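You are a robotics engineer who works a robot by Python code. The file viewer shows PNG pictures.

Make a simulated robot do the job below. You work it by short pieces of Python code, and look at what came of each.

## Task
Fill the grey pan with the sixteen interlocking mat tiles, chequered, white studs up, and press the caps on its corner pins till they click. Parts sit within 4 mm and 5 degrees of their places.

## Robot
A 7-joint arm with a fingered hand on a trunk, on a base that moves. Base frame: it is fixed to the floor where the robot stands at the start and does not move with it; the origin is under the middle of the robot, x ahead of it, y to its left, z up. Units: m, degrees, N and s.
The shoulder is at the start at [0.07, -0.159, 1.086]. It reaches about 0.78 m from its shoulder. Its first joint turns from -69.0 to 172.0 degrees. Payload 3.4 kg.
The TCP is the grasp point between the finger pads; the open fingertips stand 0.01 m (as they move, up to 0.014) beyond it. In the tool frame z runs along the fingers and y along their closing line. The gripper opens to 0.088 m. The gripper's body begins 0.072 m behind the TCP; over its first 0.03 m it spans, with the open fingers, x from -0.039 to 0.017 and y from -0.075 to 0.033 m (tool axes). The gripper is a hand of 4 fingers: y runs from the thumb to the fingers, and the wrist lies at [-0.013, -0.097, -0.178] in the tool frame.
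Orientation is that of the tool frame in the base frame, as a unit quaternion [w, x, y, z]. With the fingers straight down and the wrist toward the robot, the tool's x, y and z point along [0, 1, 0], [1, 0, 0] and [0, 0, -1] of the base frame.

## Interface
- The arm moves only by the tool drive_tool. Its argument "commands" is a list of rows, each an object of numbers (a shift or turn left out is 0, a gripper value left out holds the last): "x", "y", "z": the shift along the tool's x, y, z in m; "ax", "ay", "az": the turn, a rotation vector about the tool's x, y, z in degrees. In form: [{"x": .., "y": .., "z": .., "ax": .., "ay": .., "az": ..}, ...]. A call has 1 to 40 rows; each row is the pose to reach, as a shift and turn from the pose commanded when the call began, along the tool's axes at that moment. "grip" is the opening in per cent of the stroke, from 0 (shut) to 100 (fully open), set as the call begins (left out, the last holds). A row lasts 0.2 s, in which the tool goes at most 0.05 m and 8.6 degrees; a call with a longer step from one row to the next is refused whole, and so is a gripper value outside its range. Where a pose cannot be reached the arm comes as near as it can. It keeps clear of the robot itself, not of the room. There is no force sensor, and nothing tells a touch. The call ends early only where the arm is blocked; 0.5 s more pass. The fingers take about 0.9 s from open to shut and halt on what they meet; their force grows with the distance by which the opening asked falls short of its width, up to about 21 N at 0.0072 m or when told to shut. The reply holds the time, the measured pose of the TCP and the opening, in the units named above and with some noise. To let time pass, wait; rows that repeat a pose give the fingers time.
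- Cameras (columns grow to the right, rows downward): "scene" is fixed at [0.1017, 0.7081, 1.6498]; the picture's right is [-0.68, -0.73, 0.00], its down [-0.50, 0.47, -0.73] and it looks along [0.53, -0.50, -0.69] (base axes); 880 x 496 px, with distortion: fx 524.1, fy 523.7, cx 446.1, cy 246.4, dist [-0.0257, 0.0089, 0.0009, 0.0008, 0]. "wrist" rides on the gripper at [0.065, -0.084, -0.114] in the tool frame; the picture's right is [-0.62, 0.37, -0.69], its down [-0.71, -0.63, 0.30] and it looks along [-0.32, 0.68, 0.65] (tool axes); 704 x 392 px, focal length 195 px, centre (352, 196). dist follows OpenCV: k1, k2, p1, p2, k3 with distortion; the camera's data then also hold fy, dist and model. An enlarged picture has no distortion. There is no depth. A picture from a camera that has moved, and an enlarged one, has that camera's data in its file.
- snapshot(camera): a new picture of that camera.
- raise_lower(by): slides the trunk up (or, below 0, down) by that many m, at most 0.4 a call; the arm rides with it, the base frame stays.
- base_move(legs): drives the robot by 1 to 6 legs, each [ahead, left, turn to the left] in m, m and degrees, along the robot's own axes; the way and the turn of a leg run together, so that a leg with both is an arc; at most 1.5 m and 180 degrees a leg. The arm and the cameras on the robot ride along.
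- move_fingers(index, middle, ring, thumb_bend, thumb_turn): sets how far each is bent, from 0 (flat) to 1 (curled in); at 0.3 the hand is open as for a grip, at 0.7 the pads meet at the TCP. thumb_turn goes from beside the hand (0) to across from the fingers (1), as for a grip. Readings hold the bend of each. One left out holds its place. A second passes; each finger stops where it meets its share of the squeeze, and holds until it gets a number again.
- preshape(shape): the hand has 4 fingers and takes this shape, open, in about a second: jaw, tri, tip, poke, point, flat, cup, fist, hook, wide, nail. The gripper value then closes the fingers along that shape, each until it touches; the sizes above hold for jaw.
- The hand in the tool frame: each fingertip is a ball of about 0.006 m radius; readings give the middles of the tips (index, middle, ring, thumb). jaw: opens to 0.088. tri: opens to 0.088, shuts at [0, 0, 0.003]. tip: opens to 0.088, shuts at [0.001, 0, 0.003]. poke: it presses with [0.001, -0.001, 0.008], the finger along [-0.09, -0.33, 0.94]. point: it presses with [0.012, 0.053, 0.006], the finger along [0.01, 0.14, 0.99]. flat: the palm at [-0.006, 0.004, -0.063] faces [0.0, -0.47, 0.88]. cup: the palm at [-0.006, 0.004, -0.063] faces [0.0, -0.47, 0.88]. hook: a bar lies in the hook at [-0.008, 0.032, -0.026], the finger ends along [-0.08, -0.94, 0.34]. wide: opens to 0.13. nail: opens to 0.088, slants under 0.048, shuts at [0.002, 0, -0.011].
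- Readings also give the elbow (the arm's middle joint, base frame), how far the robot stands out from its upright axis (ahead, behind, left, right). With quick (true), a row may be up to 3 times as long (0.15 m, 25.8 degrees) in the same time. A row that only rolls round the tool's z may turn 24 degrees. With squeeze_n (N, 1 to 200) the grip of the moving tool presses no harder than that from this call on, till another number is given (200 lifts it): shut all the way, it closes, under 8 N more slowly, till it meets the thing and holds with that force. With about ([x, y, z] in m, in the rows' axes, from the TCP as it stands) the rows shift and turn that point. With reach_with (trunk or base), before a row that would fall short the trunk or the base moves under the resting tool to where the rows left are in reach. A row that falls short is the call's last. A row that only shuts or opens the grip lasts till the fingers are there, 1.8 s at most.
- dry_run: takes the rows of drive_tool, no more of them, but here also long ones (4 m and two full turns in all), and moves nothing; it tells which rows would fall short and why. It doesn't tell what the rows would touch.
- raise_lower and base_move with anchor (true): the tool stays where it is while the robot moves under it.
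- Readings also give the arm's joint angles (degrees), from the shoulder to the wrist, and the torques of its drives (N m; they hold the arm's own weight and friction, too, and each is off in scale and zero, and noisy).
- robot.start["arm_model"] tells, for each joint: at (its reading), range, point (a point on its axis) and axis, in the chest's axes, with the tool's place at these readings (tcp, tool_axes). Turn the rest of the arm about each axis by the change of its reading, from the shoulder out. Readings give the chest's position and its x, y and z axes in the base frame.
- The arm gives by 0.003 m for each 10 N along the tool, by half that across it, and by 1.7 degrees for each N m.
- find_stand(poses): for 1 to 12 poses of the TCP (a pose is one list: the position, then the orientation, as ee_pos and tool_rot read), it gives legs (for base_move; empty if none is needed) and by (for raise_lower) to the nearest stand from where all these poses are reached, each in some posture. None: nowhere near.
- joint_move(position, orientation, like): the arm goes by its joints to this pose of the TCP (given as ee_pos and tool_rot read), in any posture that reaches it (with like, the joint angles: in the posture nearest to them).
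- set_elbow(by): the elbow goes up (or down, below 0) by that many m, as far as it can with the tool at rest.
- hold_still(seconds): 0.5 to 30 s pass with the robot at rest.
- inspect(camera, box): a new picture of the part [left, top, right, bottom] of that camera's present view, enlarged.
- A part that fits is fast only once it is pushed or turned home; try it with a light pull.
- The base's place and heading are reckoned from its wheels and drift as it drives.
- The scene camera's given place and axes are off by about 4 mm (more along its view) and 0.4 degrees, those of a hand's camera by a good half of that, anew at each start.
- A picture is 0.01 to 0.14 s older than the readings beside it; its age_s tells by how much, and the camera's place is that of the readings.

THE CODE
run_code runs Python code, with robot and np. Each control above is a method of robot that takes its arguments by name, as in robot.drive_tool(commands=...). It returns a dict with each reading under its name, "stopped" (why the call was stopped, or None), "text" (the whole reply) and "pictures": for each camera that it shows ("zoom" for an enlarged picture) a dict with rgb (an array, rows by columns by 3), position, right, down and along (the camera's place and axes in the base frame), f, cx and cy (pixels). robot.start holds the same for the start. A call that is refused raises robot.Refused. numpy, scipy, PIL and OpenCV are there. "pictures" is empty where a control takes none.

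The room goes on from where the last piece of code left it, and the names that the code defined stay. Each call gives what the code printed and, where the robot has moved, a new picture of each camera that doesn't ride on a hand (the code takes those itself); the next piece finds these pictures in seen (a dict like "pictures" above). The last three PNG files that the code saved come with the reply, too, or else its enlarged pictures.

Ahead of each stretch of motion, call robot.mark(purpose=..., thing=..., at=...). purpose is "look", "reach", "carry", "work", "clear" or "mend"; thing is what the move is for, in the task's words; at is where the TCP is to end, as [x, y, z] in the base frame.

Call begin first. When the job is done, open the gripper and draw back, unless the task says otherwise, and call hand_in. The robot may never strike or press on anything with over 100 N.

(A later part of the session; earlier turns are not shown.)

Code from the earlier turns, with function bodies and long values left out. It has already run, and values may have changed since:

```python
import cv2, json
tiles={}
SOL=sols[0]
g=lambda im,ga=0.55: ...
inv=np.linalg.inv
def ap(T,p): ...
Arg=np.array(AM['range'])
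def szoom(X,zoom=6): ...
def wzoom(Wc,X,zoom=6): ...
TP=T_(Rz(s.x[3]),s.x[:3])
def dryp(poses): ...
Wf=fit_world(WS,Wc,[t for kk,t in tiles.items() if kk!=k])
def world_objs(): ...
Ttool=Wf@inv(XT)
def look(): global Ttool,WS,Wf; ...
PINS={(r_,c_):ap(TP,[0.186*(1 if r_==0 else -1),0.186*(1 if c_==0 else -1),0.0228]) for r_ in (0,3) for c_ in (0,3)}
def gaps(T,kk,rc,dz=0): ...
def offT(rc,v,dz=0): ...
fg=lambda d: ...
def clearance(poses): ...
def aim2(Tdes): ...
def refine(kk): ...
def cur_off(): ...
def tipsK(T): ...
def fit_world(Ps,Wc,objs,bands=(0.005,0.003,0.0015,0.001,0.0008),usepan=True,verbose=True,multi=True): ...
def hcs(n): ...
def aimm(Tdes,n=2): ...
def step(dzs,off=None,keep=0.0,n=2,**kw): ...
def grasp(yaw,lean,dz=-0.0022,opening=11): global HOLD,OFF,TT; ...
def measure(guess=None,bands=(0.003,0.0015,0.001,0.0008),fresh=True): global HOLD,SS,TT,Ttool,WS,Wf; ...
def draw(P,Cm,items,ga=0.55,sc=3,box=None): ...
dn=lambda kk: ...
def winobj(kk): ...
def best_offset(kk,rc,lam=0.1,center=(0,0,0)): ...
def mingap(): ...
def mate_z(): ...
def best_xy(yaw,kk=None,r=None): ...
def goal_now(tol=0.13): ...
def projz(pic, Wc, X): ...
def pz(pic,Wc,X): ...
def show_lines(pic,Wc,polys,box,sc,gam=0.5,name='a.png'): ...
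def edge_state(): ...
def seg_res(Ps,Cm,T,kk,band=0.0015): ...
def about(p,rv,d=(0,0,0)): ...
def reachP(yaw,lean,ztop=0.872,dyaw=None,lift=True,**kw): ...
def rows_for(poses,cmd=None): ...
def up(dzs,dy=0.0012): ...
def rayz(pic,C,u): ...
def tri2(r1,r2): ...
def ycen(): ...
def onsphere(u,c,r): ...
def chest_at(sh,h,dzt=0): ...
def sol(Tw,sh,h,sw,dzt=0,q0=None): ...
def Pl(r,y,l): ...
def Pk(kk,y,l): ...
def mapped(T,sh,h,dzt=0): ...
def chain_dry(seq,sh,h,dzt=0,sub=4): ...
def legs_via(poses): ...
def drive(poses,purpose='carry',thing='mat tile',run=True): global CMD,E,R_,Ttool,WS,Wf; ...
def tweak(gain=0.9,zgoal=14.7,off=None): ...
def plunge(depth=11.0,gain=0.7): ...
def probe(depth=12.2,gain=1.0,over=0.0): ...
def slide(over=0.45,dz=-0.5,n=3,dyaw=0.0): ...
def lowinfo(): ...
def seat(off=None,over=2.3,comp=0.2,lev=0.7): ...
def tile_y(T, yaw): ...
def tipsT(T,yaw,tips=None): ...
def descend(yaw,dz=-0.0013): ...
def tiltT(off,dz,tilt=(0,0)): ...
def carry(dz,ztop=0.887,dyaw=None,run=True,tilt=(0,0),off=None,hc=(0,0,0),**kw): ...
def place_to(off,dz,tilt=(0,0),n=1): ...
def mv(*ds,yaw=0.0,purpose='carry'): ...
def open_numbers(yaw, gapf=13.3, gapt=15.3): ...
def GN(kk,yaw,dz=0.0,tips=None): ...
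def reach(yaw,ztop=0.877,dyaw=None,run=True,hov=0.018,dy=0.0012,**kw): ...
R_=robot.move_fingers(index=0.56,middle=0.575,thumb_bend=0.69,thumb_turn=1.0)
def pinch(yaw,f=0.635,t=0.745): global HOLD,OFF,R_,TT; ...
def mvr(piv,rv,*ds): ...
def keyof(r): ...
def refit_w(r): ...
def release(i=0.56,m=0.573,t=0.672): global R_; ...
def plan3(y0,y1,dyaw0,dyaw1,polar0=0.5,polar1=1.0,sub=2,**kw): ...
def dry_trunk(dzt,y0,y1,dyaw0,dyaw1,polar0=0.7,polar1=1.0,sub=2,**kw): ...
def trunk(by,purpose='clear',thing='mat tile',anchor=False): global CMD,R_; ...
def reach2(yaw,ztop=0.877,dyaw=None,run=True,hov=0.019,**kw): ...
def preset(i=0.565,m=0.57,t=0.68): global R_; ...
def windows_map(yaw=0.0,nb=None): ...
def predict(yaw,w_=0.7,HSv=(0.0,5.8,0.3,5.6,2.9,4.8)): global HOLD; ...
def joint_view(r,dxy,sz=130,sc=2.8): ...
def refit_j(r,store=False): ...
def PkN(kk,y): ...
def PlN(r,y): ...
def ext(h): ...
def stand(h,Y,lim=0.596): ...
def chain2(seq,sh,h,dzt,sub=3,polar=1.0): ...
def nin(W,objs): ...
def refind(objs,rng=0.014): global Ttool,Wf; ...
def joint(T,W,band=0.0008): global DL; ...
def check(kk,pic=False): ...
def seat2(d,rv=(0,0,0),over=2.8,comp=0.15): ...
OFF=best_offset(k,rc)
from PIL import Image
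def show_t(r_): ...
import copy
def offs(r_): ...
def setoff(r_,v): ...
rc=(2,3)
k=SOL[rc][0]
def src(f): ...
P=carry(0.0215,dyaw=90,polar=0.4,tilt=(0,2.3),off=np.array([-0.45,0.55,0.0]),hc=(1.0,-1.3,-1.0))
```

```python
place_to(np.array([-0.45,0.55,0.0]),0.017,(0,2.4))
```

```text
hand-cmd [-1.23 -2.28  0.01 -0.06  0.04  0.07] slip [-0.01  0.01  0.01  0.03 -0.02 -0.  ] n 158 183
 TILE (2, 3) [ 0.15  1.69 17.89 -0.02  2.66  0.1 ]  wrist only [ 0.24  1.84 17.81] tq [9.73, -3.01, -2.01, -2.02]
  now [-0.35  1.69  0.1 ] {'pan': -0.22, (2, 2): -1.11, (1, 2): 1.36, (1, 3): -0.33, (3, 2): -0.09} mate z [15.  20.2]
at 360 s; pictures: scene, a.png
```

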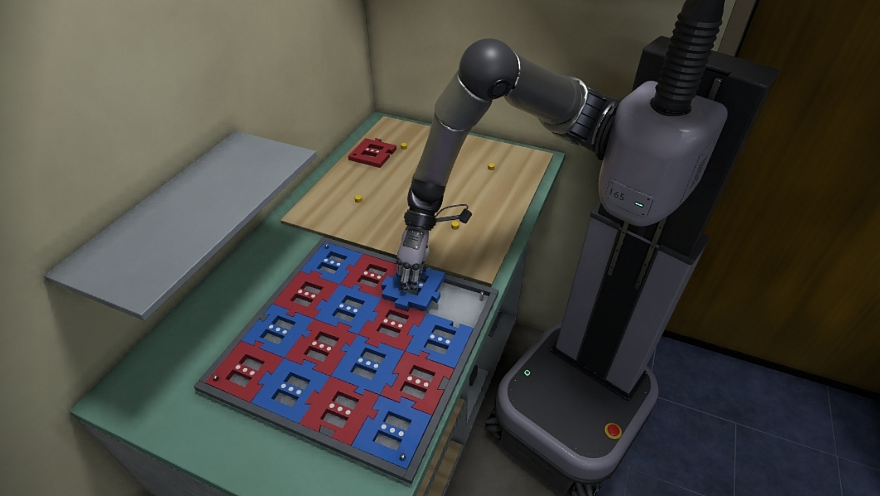

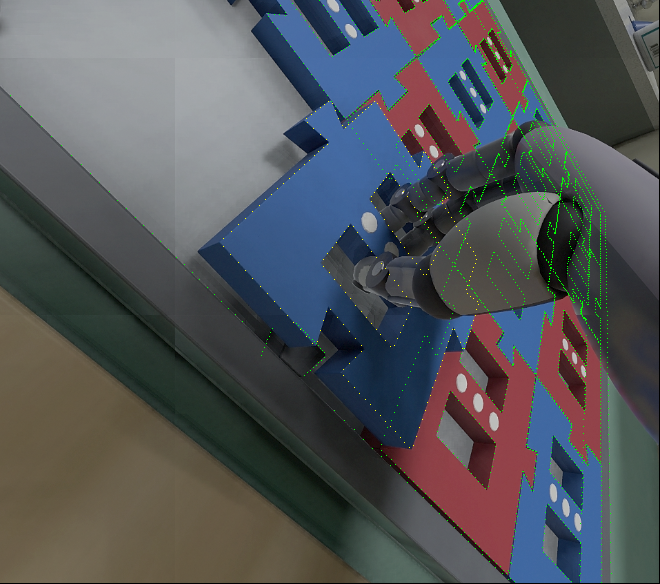

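```python
mv((-0.1,-0.7,-1.5),(-0.15,-1.15,-2.7),(-0.15,-1.45,-3.0))
```

```text
hand-cmd [-1.63 -1.93  1.23 -0.06 -0.1   0.03] slip [ 0.03  0.12  0.04 -1.67  0.2   0.03] n 157 185
 TILE (2, 3) [ 0.3   0.71 13.76 -0.21  0.84  0.17]  wrist only [ 0.36  0.87 13.65] tq [9.3, -1.97, -2.31, -1.46]
  now [0.14 0.67 0.17] {'pan': 0.25, (2, 2): -0.06, (1, 2): 0.82, (1, 3): -0.08, (3, 2): 0.38} mate z [12.8 14.7]
   near (2, 2) [-49.  50.] [-12.  50.] z 14.3..13.8 gap -0.05
   near (2, 2) [-15.  62.] [14. 62.] z 13.8..13.3 gap -0.06
   near (2, 2) [12. 50.] [50. 50.] z 13.4..12.9 gap -0.03
   near (1, 3) [50. 46.] [50. 26.] z 12.9..12.9 gap 0.06
   near (1, 3) [62. 29.] [62.  0.] z 12.8..12.9 gap -0.08
   near (1, 3) [50.  3.] [ 50. -49.] z 13.0..13.2 gap -0.26
at 361 s; pictures: scene, a.png
```

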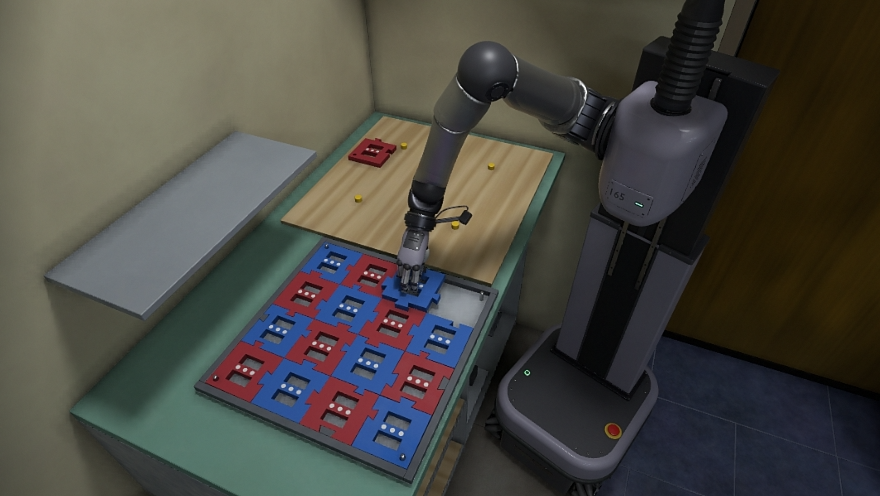

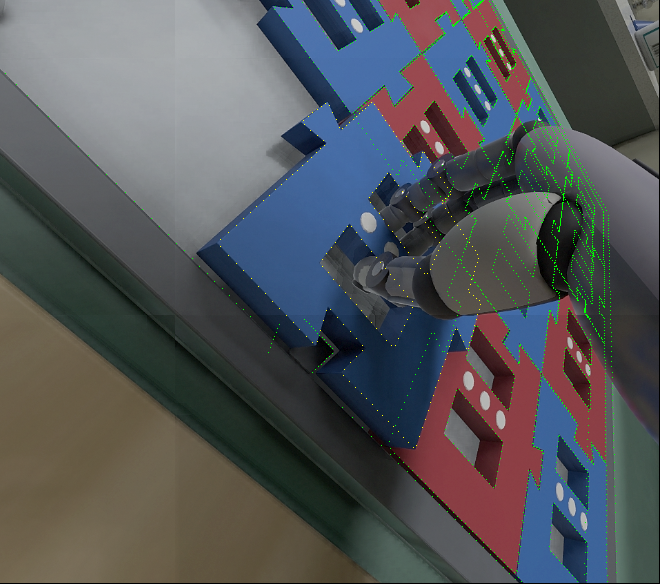

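```python
mv((-0.3,-0.15,0),(-0.55,-0.3,0),(-0.75,-0.35,0))
```

```text
hand-cmd [-1.62 -1.79  1.24 -0.   -0.1   0.04] slip [-0.05 -0.2  -0.07  1.41 -0.25  0.11] n 160 183
 TILE (2, 3) [-0.27  0.44 13.67 -0.01  2.25  0.26]  wrist only [-0.22  0.57 13.58] tq [10.27, -2.89, -1.78, -1.4]
  now [-0.69  0.43  0.26] {'pan': -0.02, (2, 2): -0.5, (1, 2): 1.83, (1, 3): 0.51, (3, 2): 0.19} mate z [11.3 15.6]
   near pan [  6. -49.] [  9. -39.] z 13.4..13.3 gap -0.01
   near (2, 2) [-12.  51.] [-16.  62.] z 14.1..14.2 gap -0.50
   near (2, 2) [ 6. 62.] [13. 62.] z 13.4..13.1 gap 0.14
   near (2, 2) [24. 50.] [49. 50.] z 12.7..11.7 gap 0.11
at 362 s; pictures: scene, a.png
```

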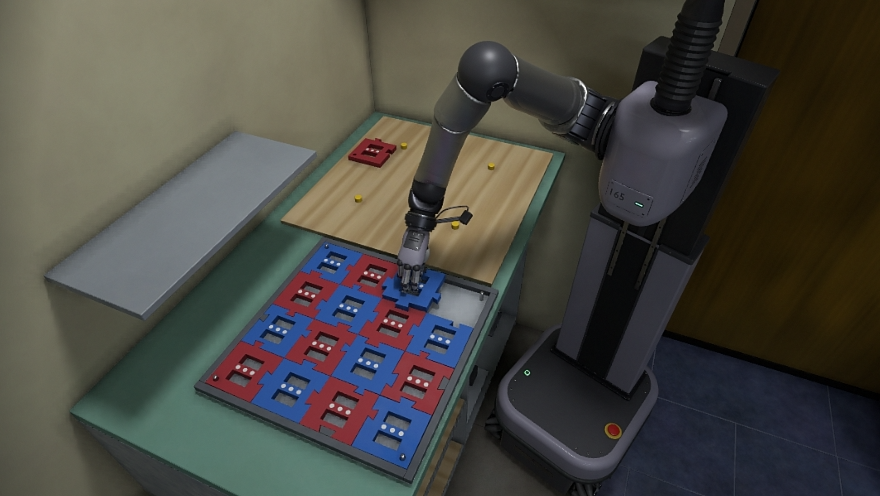

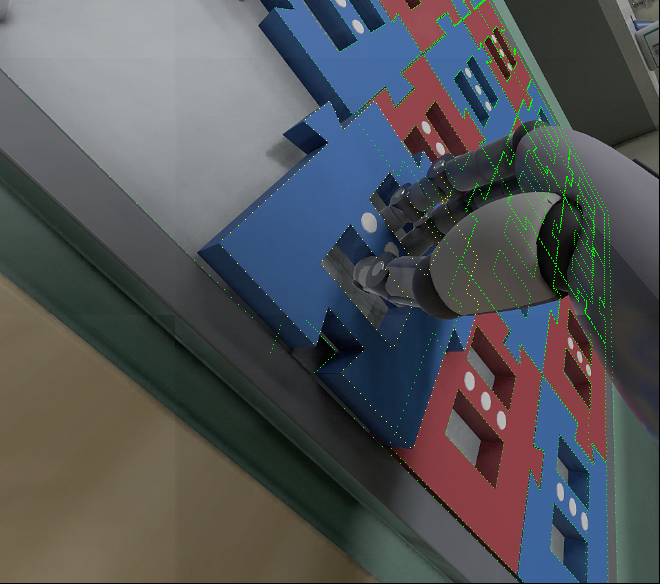

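```python
mv((0.5,-0.3,0),(0.85,-0.5,-0.4),(0.9,-0.55,-1.8))
```

```text
hand-cmd [-1.17 -1.51  0.57 -0.05 -0.08  0.01] slip [ 0.03  0.2   0.09 -0.6  -0.33  0.09] n 158 182
 TILE (2, 3) [-0.06  0.13 12.63  0.36  1.68  0.38]  wrist only [-0.03  0.27 12.52] tq [9.04, -1.86, -2.45, -1.88]
  now [-0.38  0.19  0.38] {'pan': 0.44, (2, 2): -0.37, (1, 2): 1.62, (1, 3): 0.13, (3, 2): 0.52} mate z [10.8 14.4]
   near (2, 2) [-12.  51.] [-15.  62.] z 13.3..13.5 gap -0.37
   near (1, 3) [ 49. -47.] [ 49. -48.] z 10.9..10.9 gap 0.14
at 363 s; pictures: scene, a.png
```

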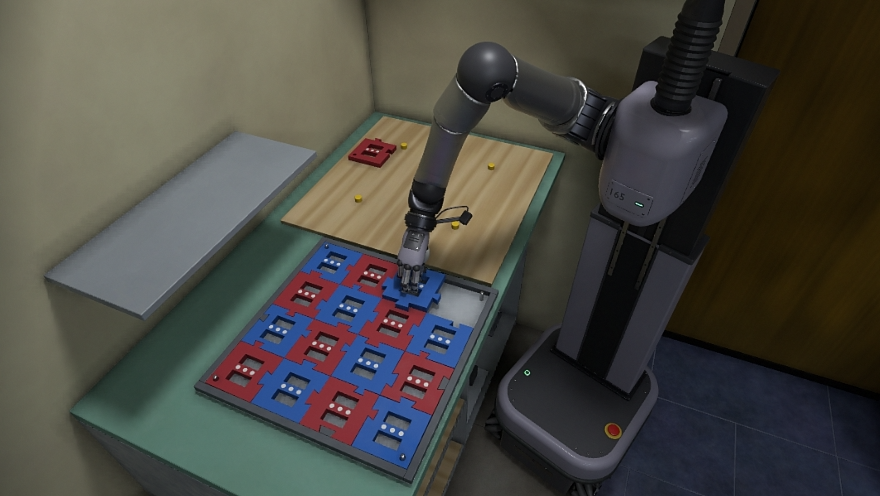

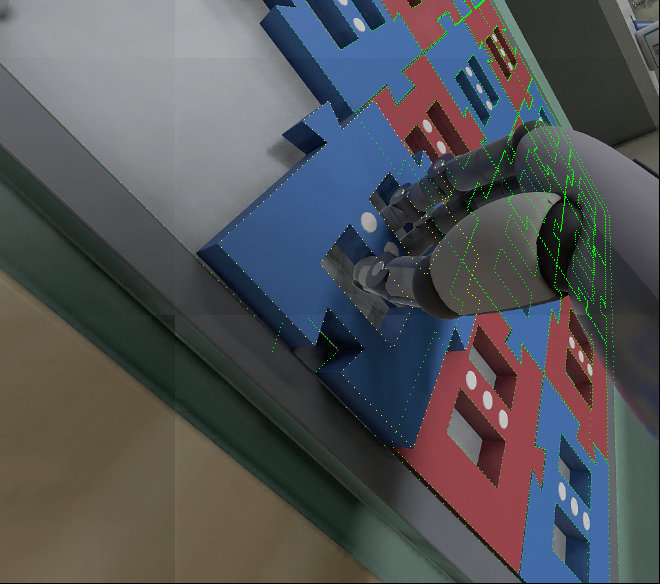

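```python
mv((0.25,-0.05,0),(0.45,-0.1,0),(0.55,-0.1,-0.3),yaw=-0.4)
```

```text
hand-cmd [-1.13 -1.81  0.38 -0.08 -0.18 -0.01] slip [ 0.01 -0.03 -0.11  0.28  0.11  0.26] n 161 183
 TILE (2, 3) [ 0.48 -0.28 12.4   0.3   1.85  0.25]  wrist only [ 0.51 -0.05 12.34] tq [10.19, -2.78, -2.2, -1.36]
  now [ 0.13 -0.22  0.25] {'pan': 0.43, (2, 2): 0.1, (1, 2): 1.37, (1, 3): -0.25, (3, 2): 0.87} mate z [10.4 14.3]
   near (2, 2) [-11.  50.] [-15.  61.] z 13.0..13.2 gap 0.10
   near (1, 3) [62. 24.] [62. -0.] z 10.5..10.4 gap 0.01
   near (1, 3) [50.  3.] [ 50. -49.] z 10.8..10.6 gap -0.25
at 364 s; pictures: scene, a.png
```

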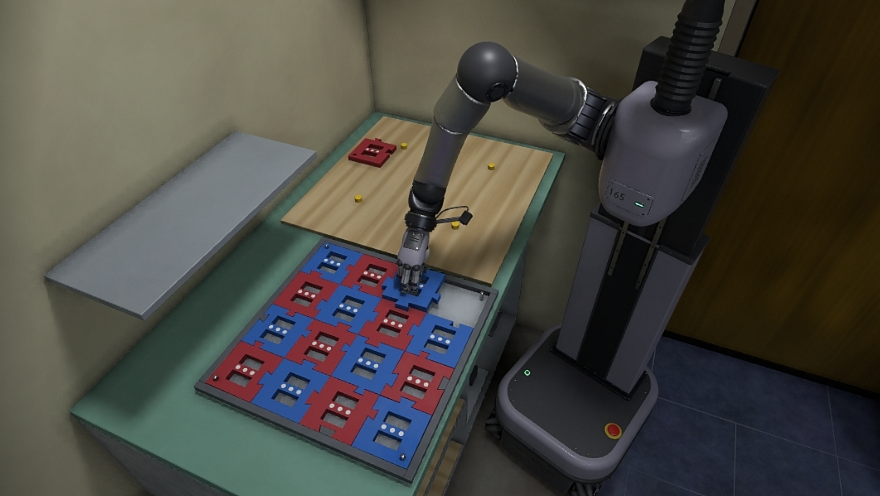

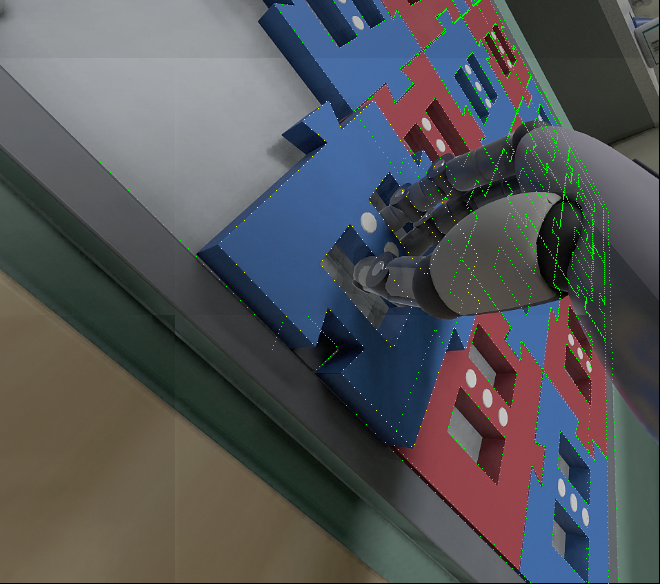

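```python
mv((0.15,0,-0.8),(0.15,0,-2.8),yaw=-0.2)
```

```text
hand-cmd [-0.89 -1.67  0.49 -0.11 -0.21 -0.12] slip [-0.13  0.21  0.05 -2.09 -0.14 -0.01] n 162 184
 TILE (2, 3) [ 0.16 -0.27  9.55  0.48 -0.27  0.15]  wrist only [ 0.18 -0.01  9.5 ] tq [9.35, -1.88, -2.59, -2.0]
  now [ 0.22 -0.17  0.15] {'pan': 0.41, (2, 2): 0.37, (1, 2): 1.22, (1, 3): -0.38, (3, 2): 0.85} mate z [ 8.9 10.2]
   near (1, 3) [50. 50.] [50. 27.] z 10.2..10.0 gap -0.07
   near (1, 3) [62. 29.] [62. -1.] z 10.1..9.8 gap -0.21
   near (1, 3) [50.  2.] [ 50. -49.] z 9.8..9.4 gap -0.37
at 364 s; pictures: scene, a.png
```

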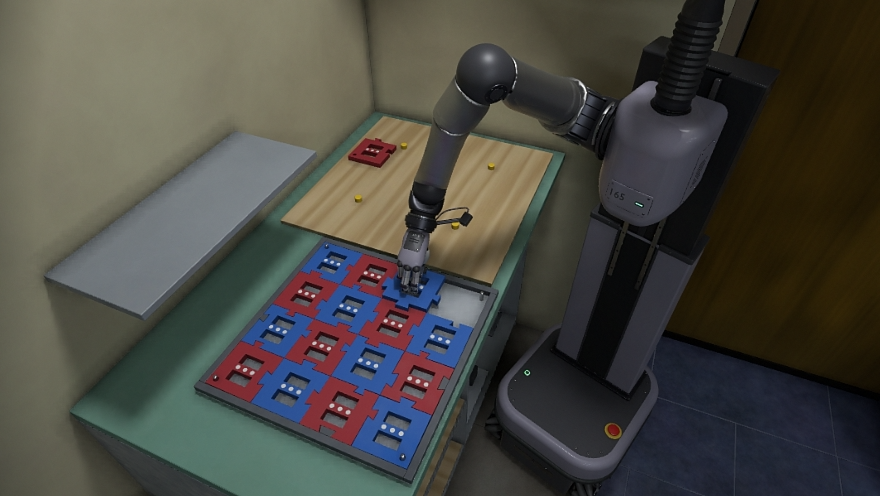

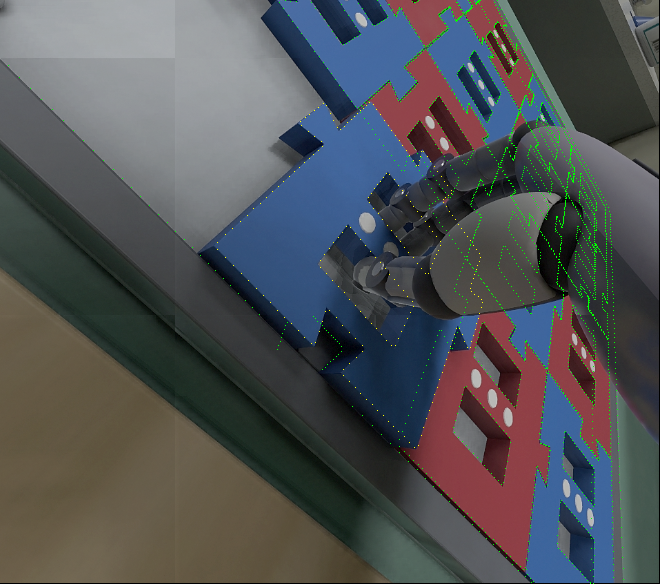

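```python
refit_j((3,2)); refit_j((1,3))
sv=copy.deepcopy(tiles)
for o1 in [(0,0,0),(0,-0.4,0),(0.2,-0.4,0),(0.2,-0.2,0.15),(-0.2,-0.2,0),(0.3,-0.5,-0.2),(0,0.3,0)]:
    tiles[k]['T']=offT(rc,np.array(o1,float)); tiles[k]['rc']=rc; tiles[k]['held']=False
    o2=best_offset((0,2),(3,3)); T2_=offT((3,3),o2); print(o1,o2.round(2),fg(gaps(T2_,(0,2),(3,3))))
for kk in sv: tiles[kk]=sv[kk]
```

```text
(3, 2) stored [-0.08 -0.68  0.43] wrist [-0.08 -0.64  0.47] scene [-0.15 -0.65  0.43] 244 both [-0.13 -0.65  0.01  0.05 -0.05  0.44]
(1, 3) stored [-0.66  0.67 -0.08] wrist [-0.46  0.26  0.13] scene [-0.43  0.46  0.16] 200 both [-0.37  0.35 -0.12  0.11 -0.05  0.16]
(0, 0, 0) [-0.02 -0.35  0.28] {'pan': 0.26, (2, 2): 1.44, (2, 3): 0.48, (3, 2): 0.24, 'pin': 0.45}
(0, -0.4, 0) [-0.   -0.43  0.19] {'pan': 0.26, (2, 2): 1.43, (2, 3): 0.5, (3, 2): 0.24, 'pin': 0.44}
(0.2, -0.4, 0) [ 0.01 -0.45  0.17] {'pan': 0.26, (2, 2): 1.43, (2, 3): 0.48, (3, 2): 0.24, 'pin': 0.44}
(0.2, -0.2, 0.15) [-0.   -0.43  0.19] {'pan': 0.26, (2, 2): 1.43, (2, 3): 0.51, (3, 2): 0.24, 'pin': 0.44}
(-0.2, -0.2, 0) [-0.1  -0.44  0.17] {'pan': 0.27, (2, 2): 1.52, (2, 3): 0.46, (3, 2): 0.24, 'pin': 0.45}
(0.3, -0.5, -0.2) [ 0.   -0.44  0.18] {'pan': 0.26, (2, 2): 1.43, (2, 3): 0.49, (3, 2): 0.24, 'pin': 0.44}
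(0, 0.3, 0) [ 0.04 -0.26  0.37] {'pan': 0.27, (2, 2): 1.41, (2, 3): 0.35, (3, 2): 0.23, 'pin': 0.44}
at 364 s; pictures: 2792_zoom.png, 2793_zoom.png
```

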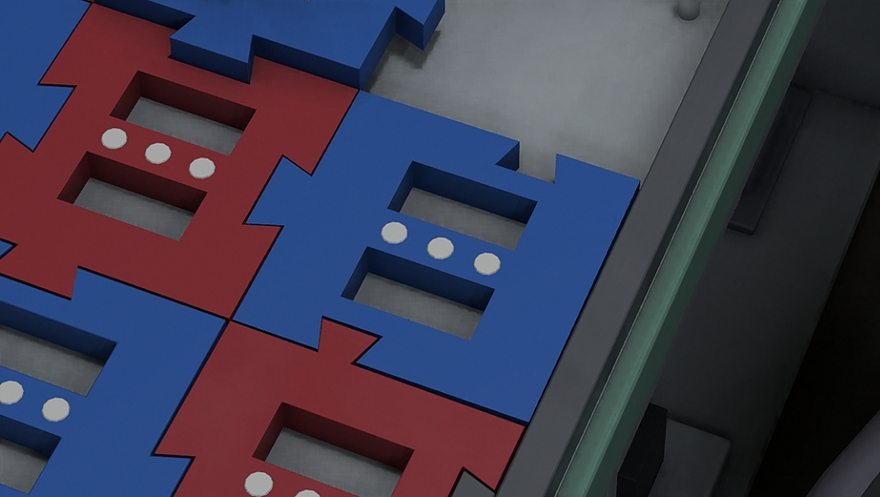

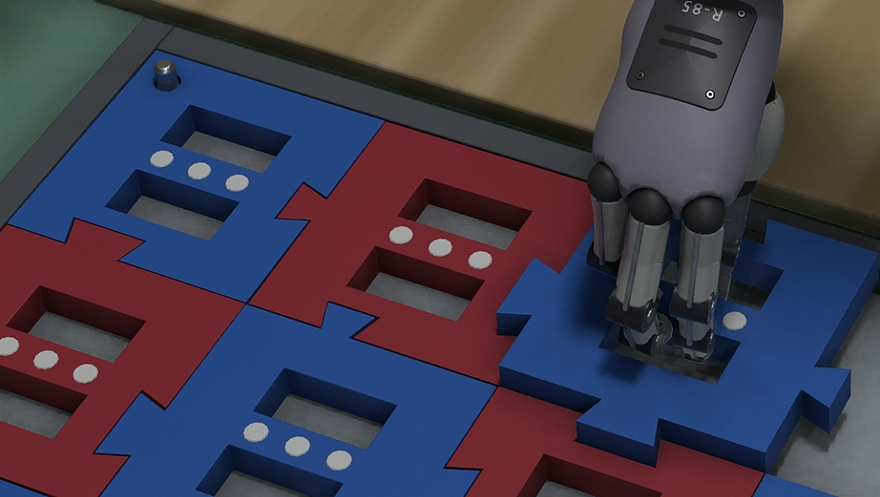

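```python
setoff((1,3),(-0.43,0.46,0.16))
seat2((-0.35,0.0),(-0.2,-0.9,0))
```

```text
hand-cmd [-1.48 -1.84 -1.22 -0.14 -0.18 -0.12] slip [-0.29 -0.01  0.89  1.1   0.21  0.09] n 166 182
 TILE (2, 3) [ 0.39 -0.4  -0.18  0.09 -0.04  0.24]  wrist only [ 0.5  -0.01 -0.29] tq [7.91, -1.46, -1.66, -1.93]
 seated [ 0.39 -0.38  0.24] {'pan': 0.25, (2, 2): 0.38, (1, 2): 1.31, (1, 3): -0.19, (3, 2): 1.16} z [-0.3 -0.1] [0.6, 0.61, 0.96, 0.71, 1.0]
at 365 s; pictures: scene, a.png
```

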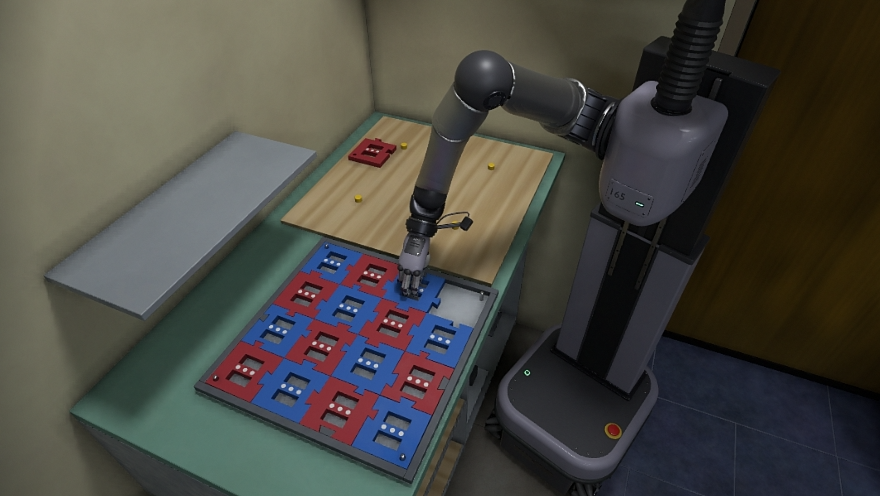

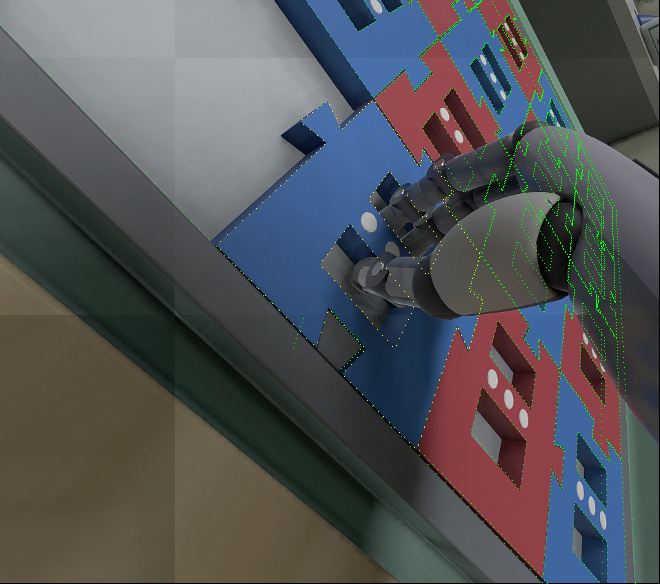

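```python
release(0.575,0.59,0.675)
prc=rc; rc=(3,3); k=SOL[rc][0]
print(k,np.round(tiles[k]['T'][:3,3],4), R_['trunk travel left (down, up)'])
for y0,y1,d0,d1 in [(-90,90,-180,180),(0,180,-90,180),(0,-180,-90,-180),(90,-90,0,-180)]:
    for p0,p1 in [(0.5,1.0),(0.0,0.5)]:
        try: plan3(y0,y1,d0,d1,polar0=p0,polar1=p1)
        except Exception as e: print(y0,y1,'ERR',str(e)[:150])
```

```text
released [0.58, 0.59, 0.96, 0.69, 1.0] [[6.1, 19.0, 3.8], [-10.2, 15.7, 5.8], [-1.1, -14.2, 3.5]]
(0, 2) [ 1.0571 -0.4701  0.846 ] [-0.76, 0.08]
(-90, 90) 28 28 30 clear 0.024 0.024 every row is in reach
(-90, 90) 28 28 30 clear 0.024 0.024 every row is in reach
(0, 180) 19 28 25 clear 0.106 0.059 every row is in reach
(0, 180) 19 28 25 clear 0.106 0.084 every row is in reach
(0, -180) 19 29 25 clear 0.106 0.069 every row is in reach
(0, -180) 19 29 25 clear 0.106 0.103 every row is in reach
(90, -90) 19 30 26 clear 0.074 -0.032 would fall short: row 8, 9, 10, 11, 12, 13, 14, 18, 19, 20, 21, 22, 23, 24, 25, 26 (row 8: the arm is stretched; short by 0.036 m and 0.0 degrees; another posture of the arm reaches the last pose; wit
(90, -90) 19 29 25 clear 0.074 0.036 would fall short: row 8, 9, 10, 11, 12 (row 8: the arm is stretched; short by 0.026 m and 0.0 degrees; another posture of the arm reaches the last pose; with reach_with the robot looks for a place fro
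at 367 s; pictures: scene
```

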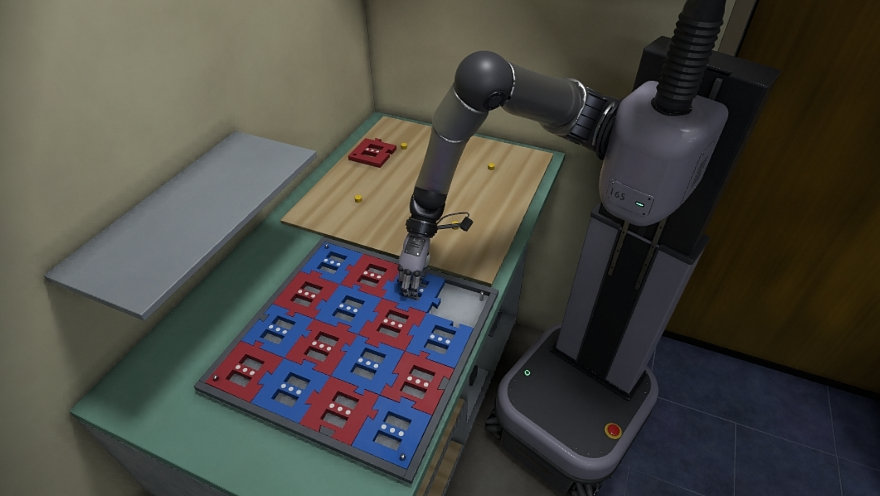

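```python
P=reach(-90,dyaw=-180,polar=0.3,dy=0.0,hov=0.024,run=False)
print([round(clearance([p]),3) for p in P])
print(np.round([p[:3,3] for p in P][::3],3))
```

```text
29 every row is in reach 0.024
[np.float64(0.208), np.float64(0.207), np.float64(0.206), np.float64(0.197), np.float64(0.181), np.float64(0.162), np.float64(0.144), np.float64(0.125), np.float64(0.105), np.float64(0.089), np.float64(0.079), np.float64(0.077), np.float64(0.083), np.float64(0.085), np.float64(0.079), np.float64(0.067), np.float64(0.064), np.float64(0.07), np.float64(0.081), np.float64(0.095), np.float64(0.094), np.float64(0.089), np.float64(0.071), np.float64(0.055), np.float64(0.04), np.float64(0.029), np.float64(0.024), np.float64(0.024), np.float64(0.024)]
[[ 0.731 -0.059  0.84 ]
 [ 0.744 -0.061  0.861]
 [ 0.824 -0.083  0.875]
 [ 0.905 -0.126  0.877]
 [ 0.973 -0.186  0.877]
 [ 1.023 -0.256  0.877]
 [ 1.053 -0.328  0.877]
 [ 1.064 -0.394  0.877]
 [ 1.061 -0.447  0.875]
 [ 1.057 -0.464  0.87 ]]
at 367 s; pictures: scene
```

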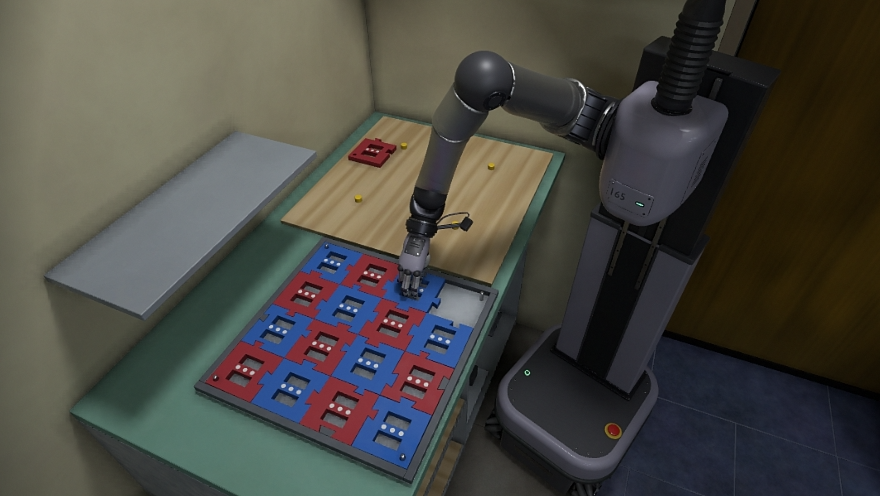

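```python
P=reach(-90,dyaw=-180,polar=0.0,dip=0.06,dy=0.0,hov=0.024,run=False)
print(np.round([p[:3,3] for p in P][::3],3))
P=reach(-90,dyaw=-180,polar=0.0,dip=0.06,dy=0.0,hov=0.024)
```

```text
29 every row is in reach 0.024
[[ 0.731 -0.059  0.84 ]
 [ 0.741 -0.064  0.861]
 [ 0.801 -0.103  0.875]
 [ 0.861 -0.155  0.877]
 [ 0.915 -0.216  0.877]
 [ 0.962 -0.282  0.877]
 [ 1.    -0.346  0.877]
 [ 1.028 -0.404  0.877]
 [ 1.05  -0.45   0.875]
 [ 1.057 -0.464  0.87 ]]
29 every row is in reach 0.024
t 373.1 ee-cmd [-0.9  0.2  1. ] [ 0.05  0.44 -0.34] w 0.0173 q [91.3, 54.6, -54.5, 43.1, 12.2, -60.7, 88.0]
placed (2, 2) R [ 0.22 -0.12  0.18] n 252 med 0.06 dl -0.08
placed (2, 3) B [ 0.31 -0.3   0.22] n 254 med 0.1 dl 0.15
placed (1, 3) R [-0.18  0.25  0.24] n 244 med 0.21 dl 0.07
 cam n 167 inl 153 med 0.16
 hand-cmd [ 2.72 -1.34  1.25  0.12  0.34 -0.19] table [ 2.54  1.34 -1.59] read-cmd [ 0.07  0.01  1.04  0.05  0.42 -0.38]
tips [[9.3, 12.2, -20.8], [-5.7, 10.7, -19.8], [1.0, -19.1, -16.5]] [0.57, 0.59, 0.96, 0.71, 1.0] elbow [0.8271, 0.0619, 1.1246]
at 373 s; pictures: scene, a.png
```

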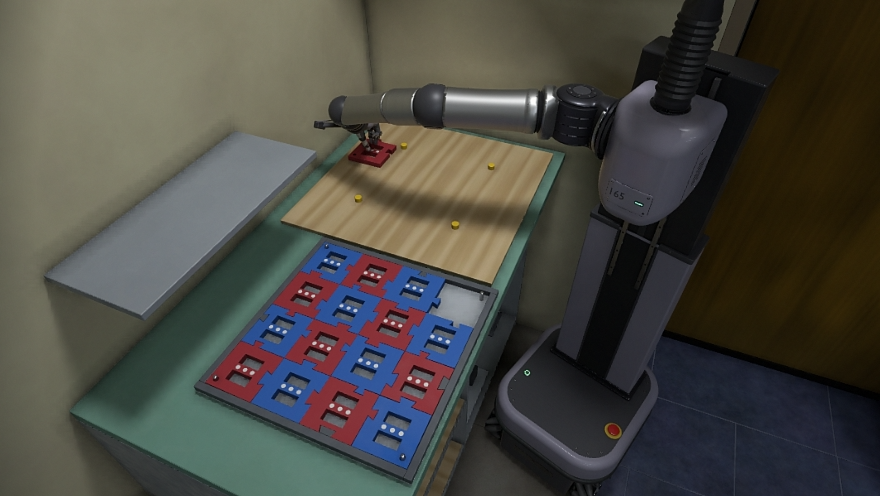

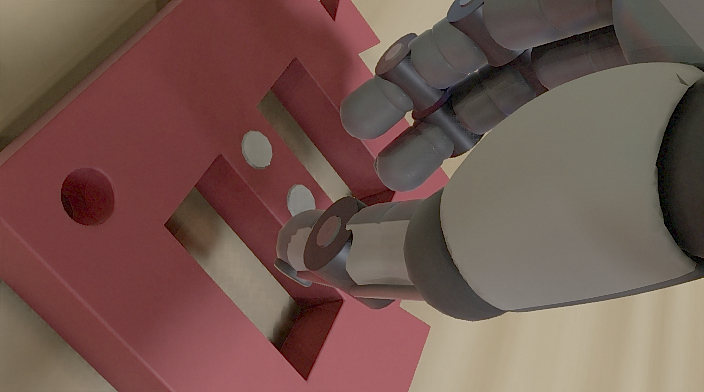

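```python
preset(); look()
CAPS0=[np.array(v) for v in [(0.99,-0.275,0.839),(0.99,-0.536,0.839),(0.727,-0.275,0.839),(0.727,-0.536,0.839)]]
CAPS_S=[szoom(c_,6) for c_ in CAPS0]
ims=[p['rgb'][148:348,340:540] for p in CAPS_S]
CAPW=[]
for c_ in CAPS0:
    pc=ap(inv(Wf),c_); print(np.round(pc[:2]/pc[2]*195+[352,196]),pc[2].round(3))
    CAPW.append((wzoom(Wf,c_,6),Wf.copy()))
Image.fromarray(cv2.resize(np.hstack(ims),None,fx=2,fy=2,interpolation=cv2.INTER_CUBIC)).save('a.png')
Image.fromarray(np.vstack([np.hstack([CAPW[0][0]['rgb'],CAPW[1][0]['rgb']]),np.hstack([CAPW[2][0]['rgb'],CAPW[3][0]['rgb']])])).save('b.png')
```

```text
preset [0.56, 0.56, 0.96, 0.67, 1.0] [[4.7, 20.9, 3.3], [-9.8, 21.1, 4.1], [1.2, -9.6, 1.8]]
 cam n 170 inl 154 med 0.16
 hand-cmd [ 2.73 -1.66  0.99  0.15  0.4  -0.19] table [ 2.54  1.7  -1.37] read-cmd [ 0.05 -0.13  0.81  0.07  0.46 -0.42]
[ 133. 1021.] 0.045
[378. 235.] 0.248
[500. 806.] 0.126
[459. 346.] 0.329
at 374 s; pictures: scene, a.png, b.png
```

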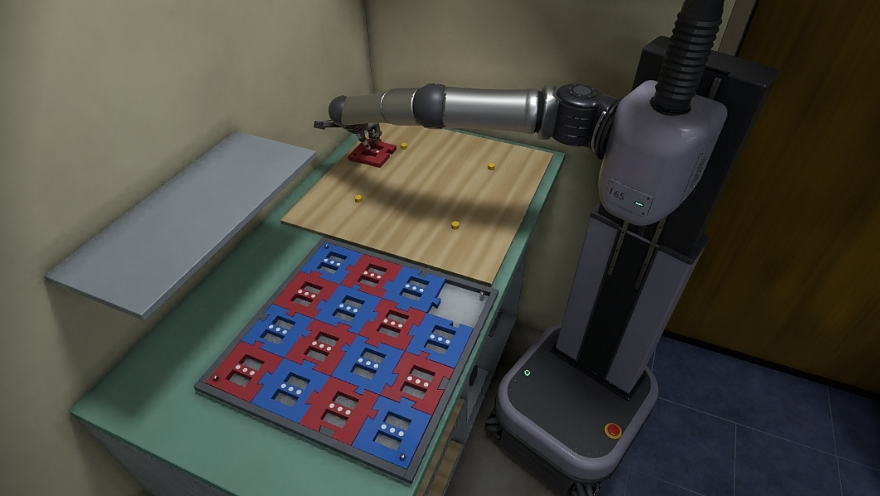

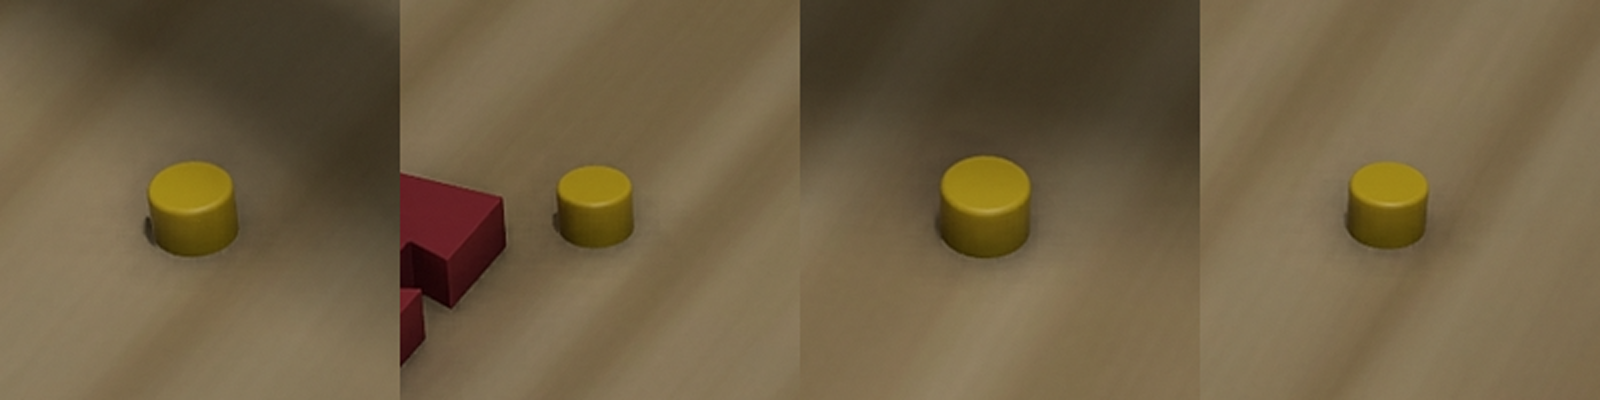

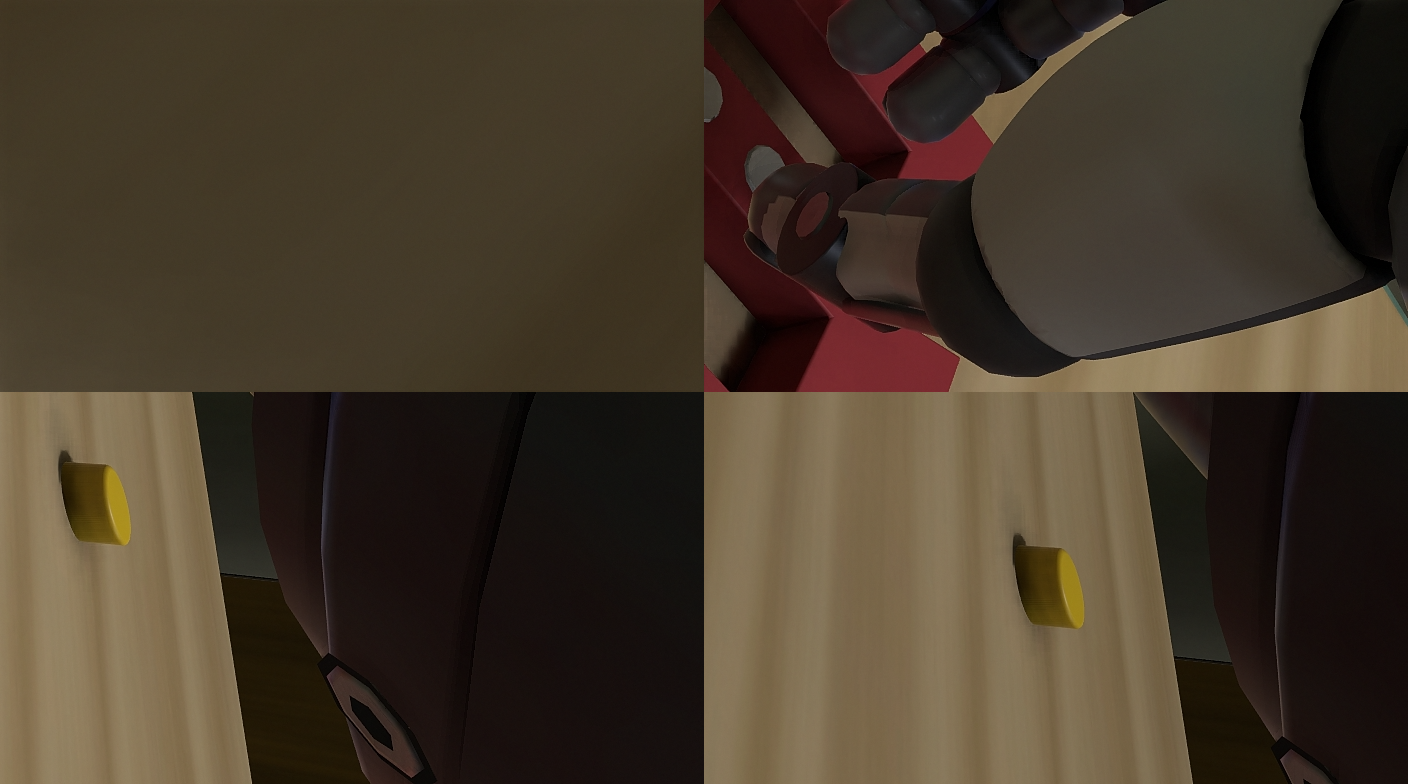

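```python
tp=descend(-90,dz=-0.0018)
Image.fromarray(g(wzoom(Wf,Ttool[:3,3],4)['rgb'],0.5)).save('a.png')
```

```text
cam n 141 inl 132 med 0.13
 hand-cmd [ 2.26 -4.26 -1.04  0.34  0.4   0.42] table [2.04 4.48 0.34] read-cmd [-0.83 -0.48 -0.39  0.07  0.48 -0.01]
tile moved [-0. -0.  0.  0.  0.  0.]
touch [ 0.3 -2.5 -2. ] tips [[5.0, 12.1, 2.4], [-9.5, 13.2, 2.2], [-0.8, -17.2, 5.4]] [0.56, 0.56, 0.96, 0.68, 1.0]
at 375 s; pictures: scene, a.png
```

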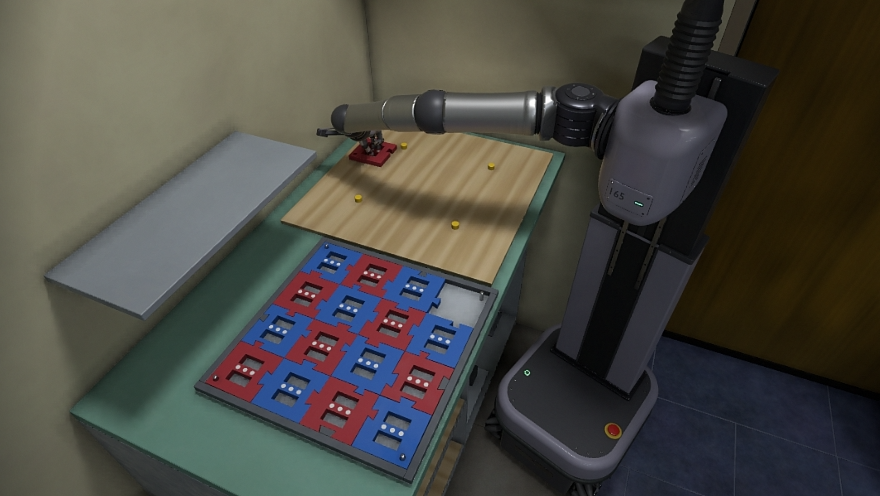

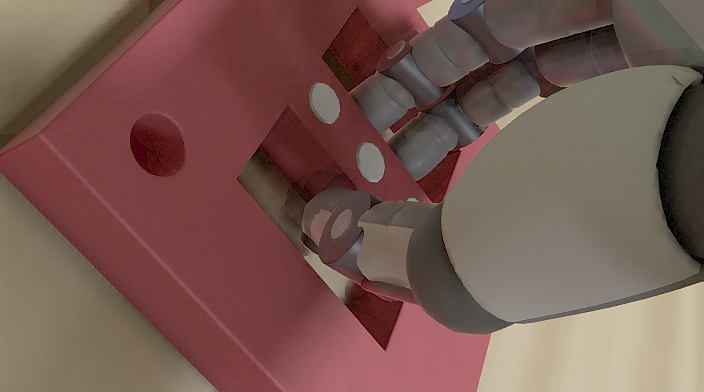

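```python
pinch(-90)
for r_ in [(2,3),(2,2),(3,2)]: print(r_,offs(r_))
windows_map(OFF[2])
predict(-90)
print(PINS[(3,3)], TP[:3,3])
```

```text
numpy/_core/fromnumeric.py:3860: RuntimeWarning: Mean of empty slice.
  return _methods._mean(a, axis=axis, dtype=dtype,
numpy/_core/_methods.py:144: RuntimeWarning: invalid value encountered in scalar divide
  ret = ret.dtype.type(ret / rcount)
 cam n 0 inl 0 med nan
 hand-cmd [ 1.37  0.23  0.58 -0.03  0.56 -0.16] table [ 1.34 -0.22 -0.65] read-cmd [-1.8   3.05 -1.86 -0.03  0.56 -0.16]
held [0.9 7.4 0.7 7.  3.7 3.4] tips [[5.4, 9.9, 2.8], [-10.5, 10.5, 2.9], [-0.7, -12.8, 3.0]] moved [ 0.  -3.3 -2.1 -0.2 -0.1  0.4] [0.57, 0.58, 0.96, 0.71, 1.0] 0.0096
aim [ 0.02 -0.49  0.11] {'pan': 0.26, (2, 2): 1.42, (2, 3): 0.46, (3, 2): 0.24, 'pin': 0.43}
(2, 3) (array([ 0.31, -0.3 ,  0.  ]), np.float64(0.22))
(2, 2) (array([ 0.22, -0.12,  0.  ]), np.float64(0.18))
(3, 2) (array([-0.08, -0.68,  0.  ]), np.float64(0.43))
cols Y 1.75 .. -1.25 ['pan', (2, 3), (3, 2), 'pin']
 1.50 #########++.. | ............. | ............. | .............
 1.25 #########++.. | ............. | ............. | .............
 1.00 #########++.. | ............. | ........+++.. | .............
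 0.75 #########++.. | .......++++++ | ........+++++ | .....+++++...
 0.50 #########++.. | .......+####+ | .........+### | ....++###++..
 0.25 #########++.. | .......++##++ | .........+### | ...++#####+..
 0.00 #########++.. | ........+##+. | .........++++ | ...+######+..
-0.25 #########++.. | ........+##+. | .........++.. | ...++#####+..
-0.50 +++++++++++.. | ........++++. | ............. | ....+####++..
-0.75 +++++++++++.. | .........++.. | ............. | ....+++#++...
-1.00 ............. | .........++.. | ............. | ......+++....
-1.25 ............. | .........++.. | ............. | .............
-1.50 ............. | ............. | ............. | .............
[ 0.5977 -0.0908  0.8473] [0.7837 0.0952 0.8245]
at 376 s; pictures: scene, a.png
```

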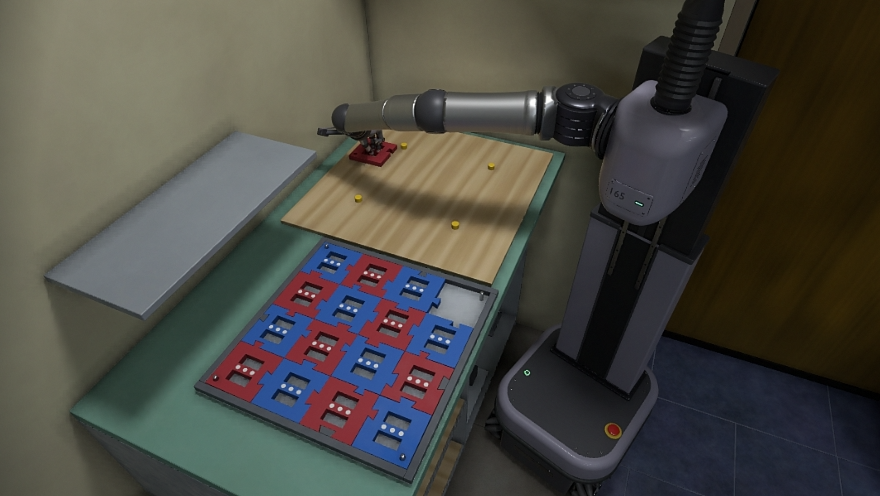

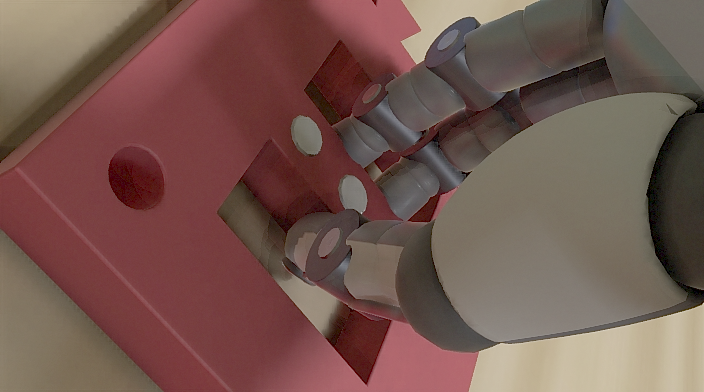

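```python
OFF=np.array([0.25,-0.5,0.1])
P=carry(0.029,dyaw=180,polar=0.0,dip=0.05,tilt=(0,1.5),hc=(1.0,-2.2,-1.0),run=False)
print(np.round([p[:3,3] for p in P][::3],3)); print([round(float(clearance([p])),3) for p in P])
```

```text
29 every row is in reach 0.026
[[ 1.054 -0.466  0.853]
 [ 1.045 -0.454  0.878]
 [ 1.019 -0.412  0.886]
 [ 0.986 -0.357  0.887]
 [ 0.942 -0.294  0.887]
 [ 0.887 -0.229  0.887]
 [ 0.823 -0.168  0.887]
 [ 0.749 -0.116  0.886]
 [ 0.669 -0.073  0.881]
 [ 0.634 -0.059  0.87 ]]
[0.026, 0.026, 0.036, 0.055, 0.079, 0.105, 0.132, 0.124, 0.111, 0.104, 0.106, 0.117, 0.133, 0.15, 0.141, 0.137, 0.137, 0.143, 0.154, 0.169, 0.188, 0.21, 0.233, 0.255, 0.271, 0.285, 0.293, 0.294, 0.295]
at 376 s; pictures: scene
```

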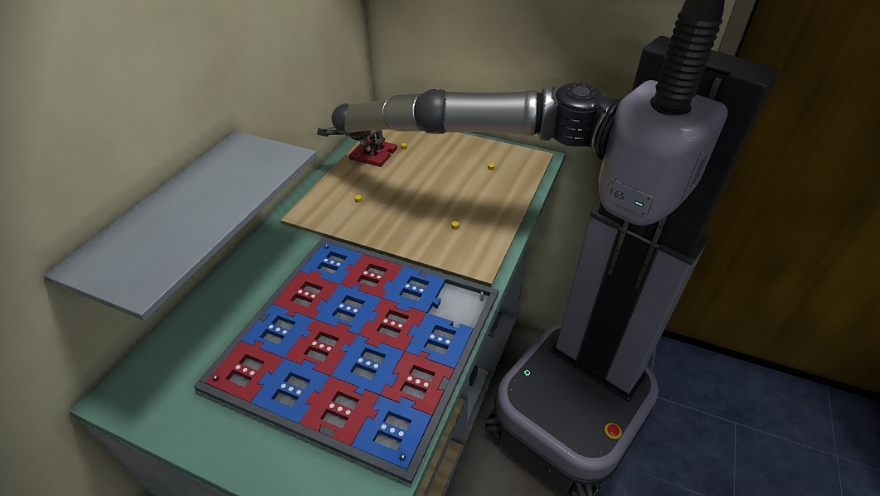

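```python
P=carry(0.029,dyaw=180,polar=0.0,dip=0.05,tilt=(0,1.5),hc=(1.0,-2.2,-1.0))
print(R_['joint angles'], Arg)
```

```text
29 every row is in reach 0.026
t 381.6 ee-cmd [-69.1 -37.1 -18.3] [ 1.   -2.34 19.64] w 0.0097 q [132.0, -2.7, -33.6, 141.6, -40.4, 59.5, 23.8]
 hand-cmd [-71.63 -36.8  -17.44   0.87  -2.46  19.94] slip [ 0.94 -0.17 -0.79  1.55  1.08 -0.41] n 115 167
 TILE (3, 3) [ 74.78 -30.92  45.04  -1.65   0.31 -20.4 ]  wrist only [ 75.12 -30.75  44.78] tq [9.16, -1.12, -2.4, -0.76]
hold [1.3 6.4 1.2] now [ 74.67 -31.21 -20.4 ] {'pan': -44.63, (2, 2): 15.47, (2, 3): -31.09, (3, 2): 17.47, 'pin': -65.43} [43.2 46.2] elbow [0.5834, 0.1231, 1.3072]
[132.0, -2.7, -33.6, 141.6, -40.4, 59.5, 23.8] [[ -66.  170.]
 [ -23.  147.]
 [-147.  147.]
 [   2.  144.]
 [-164.  164.]
 [-115.  115.]
 [-172.  172.]]
at 382 s; pictures: scene, a.png
```

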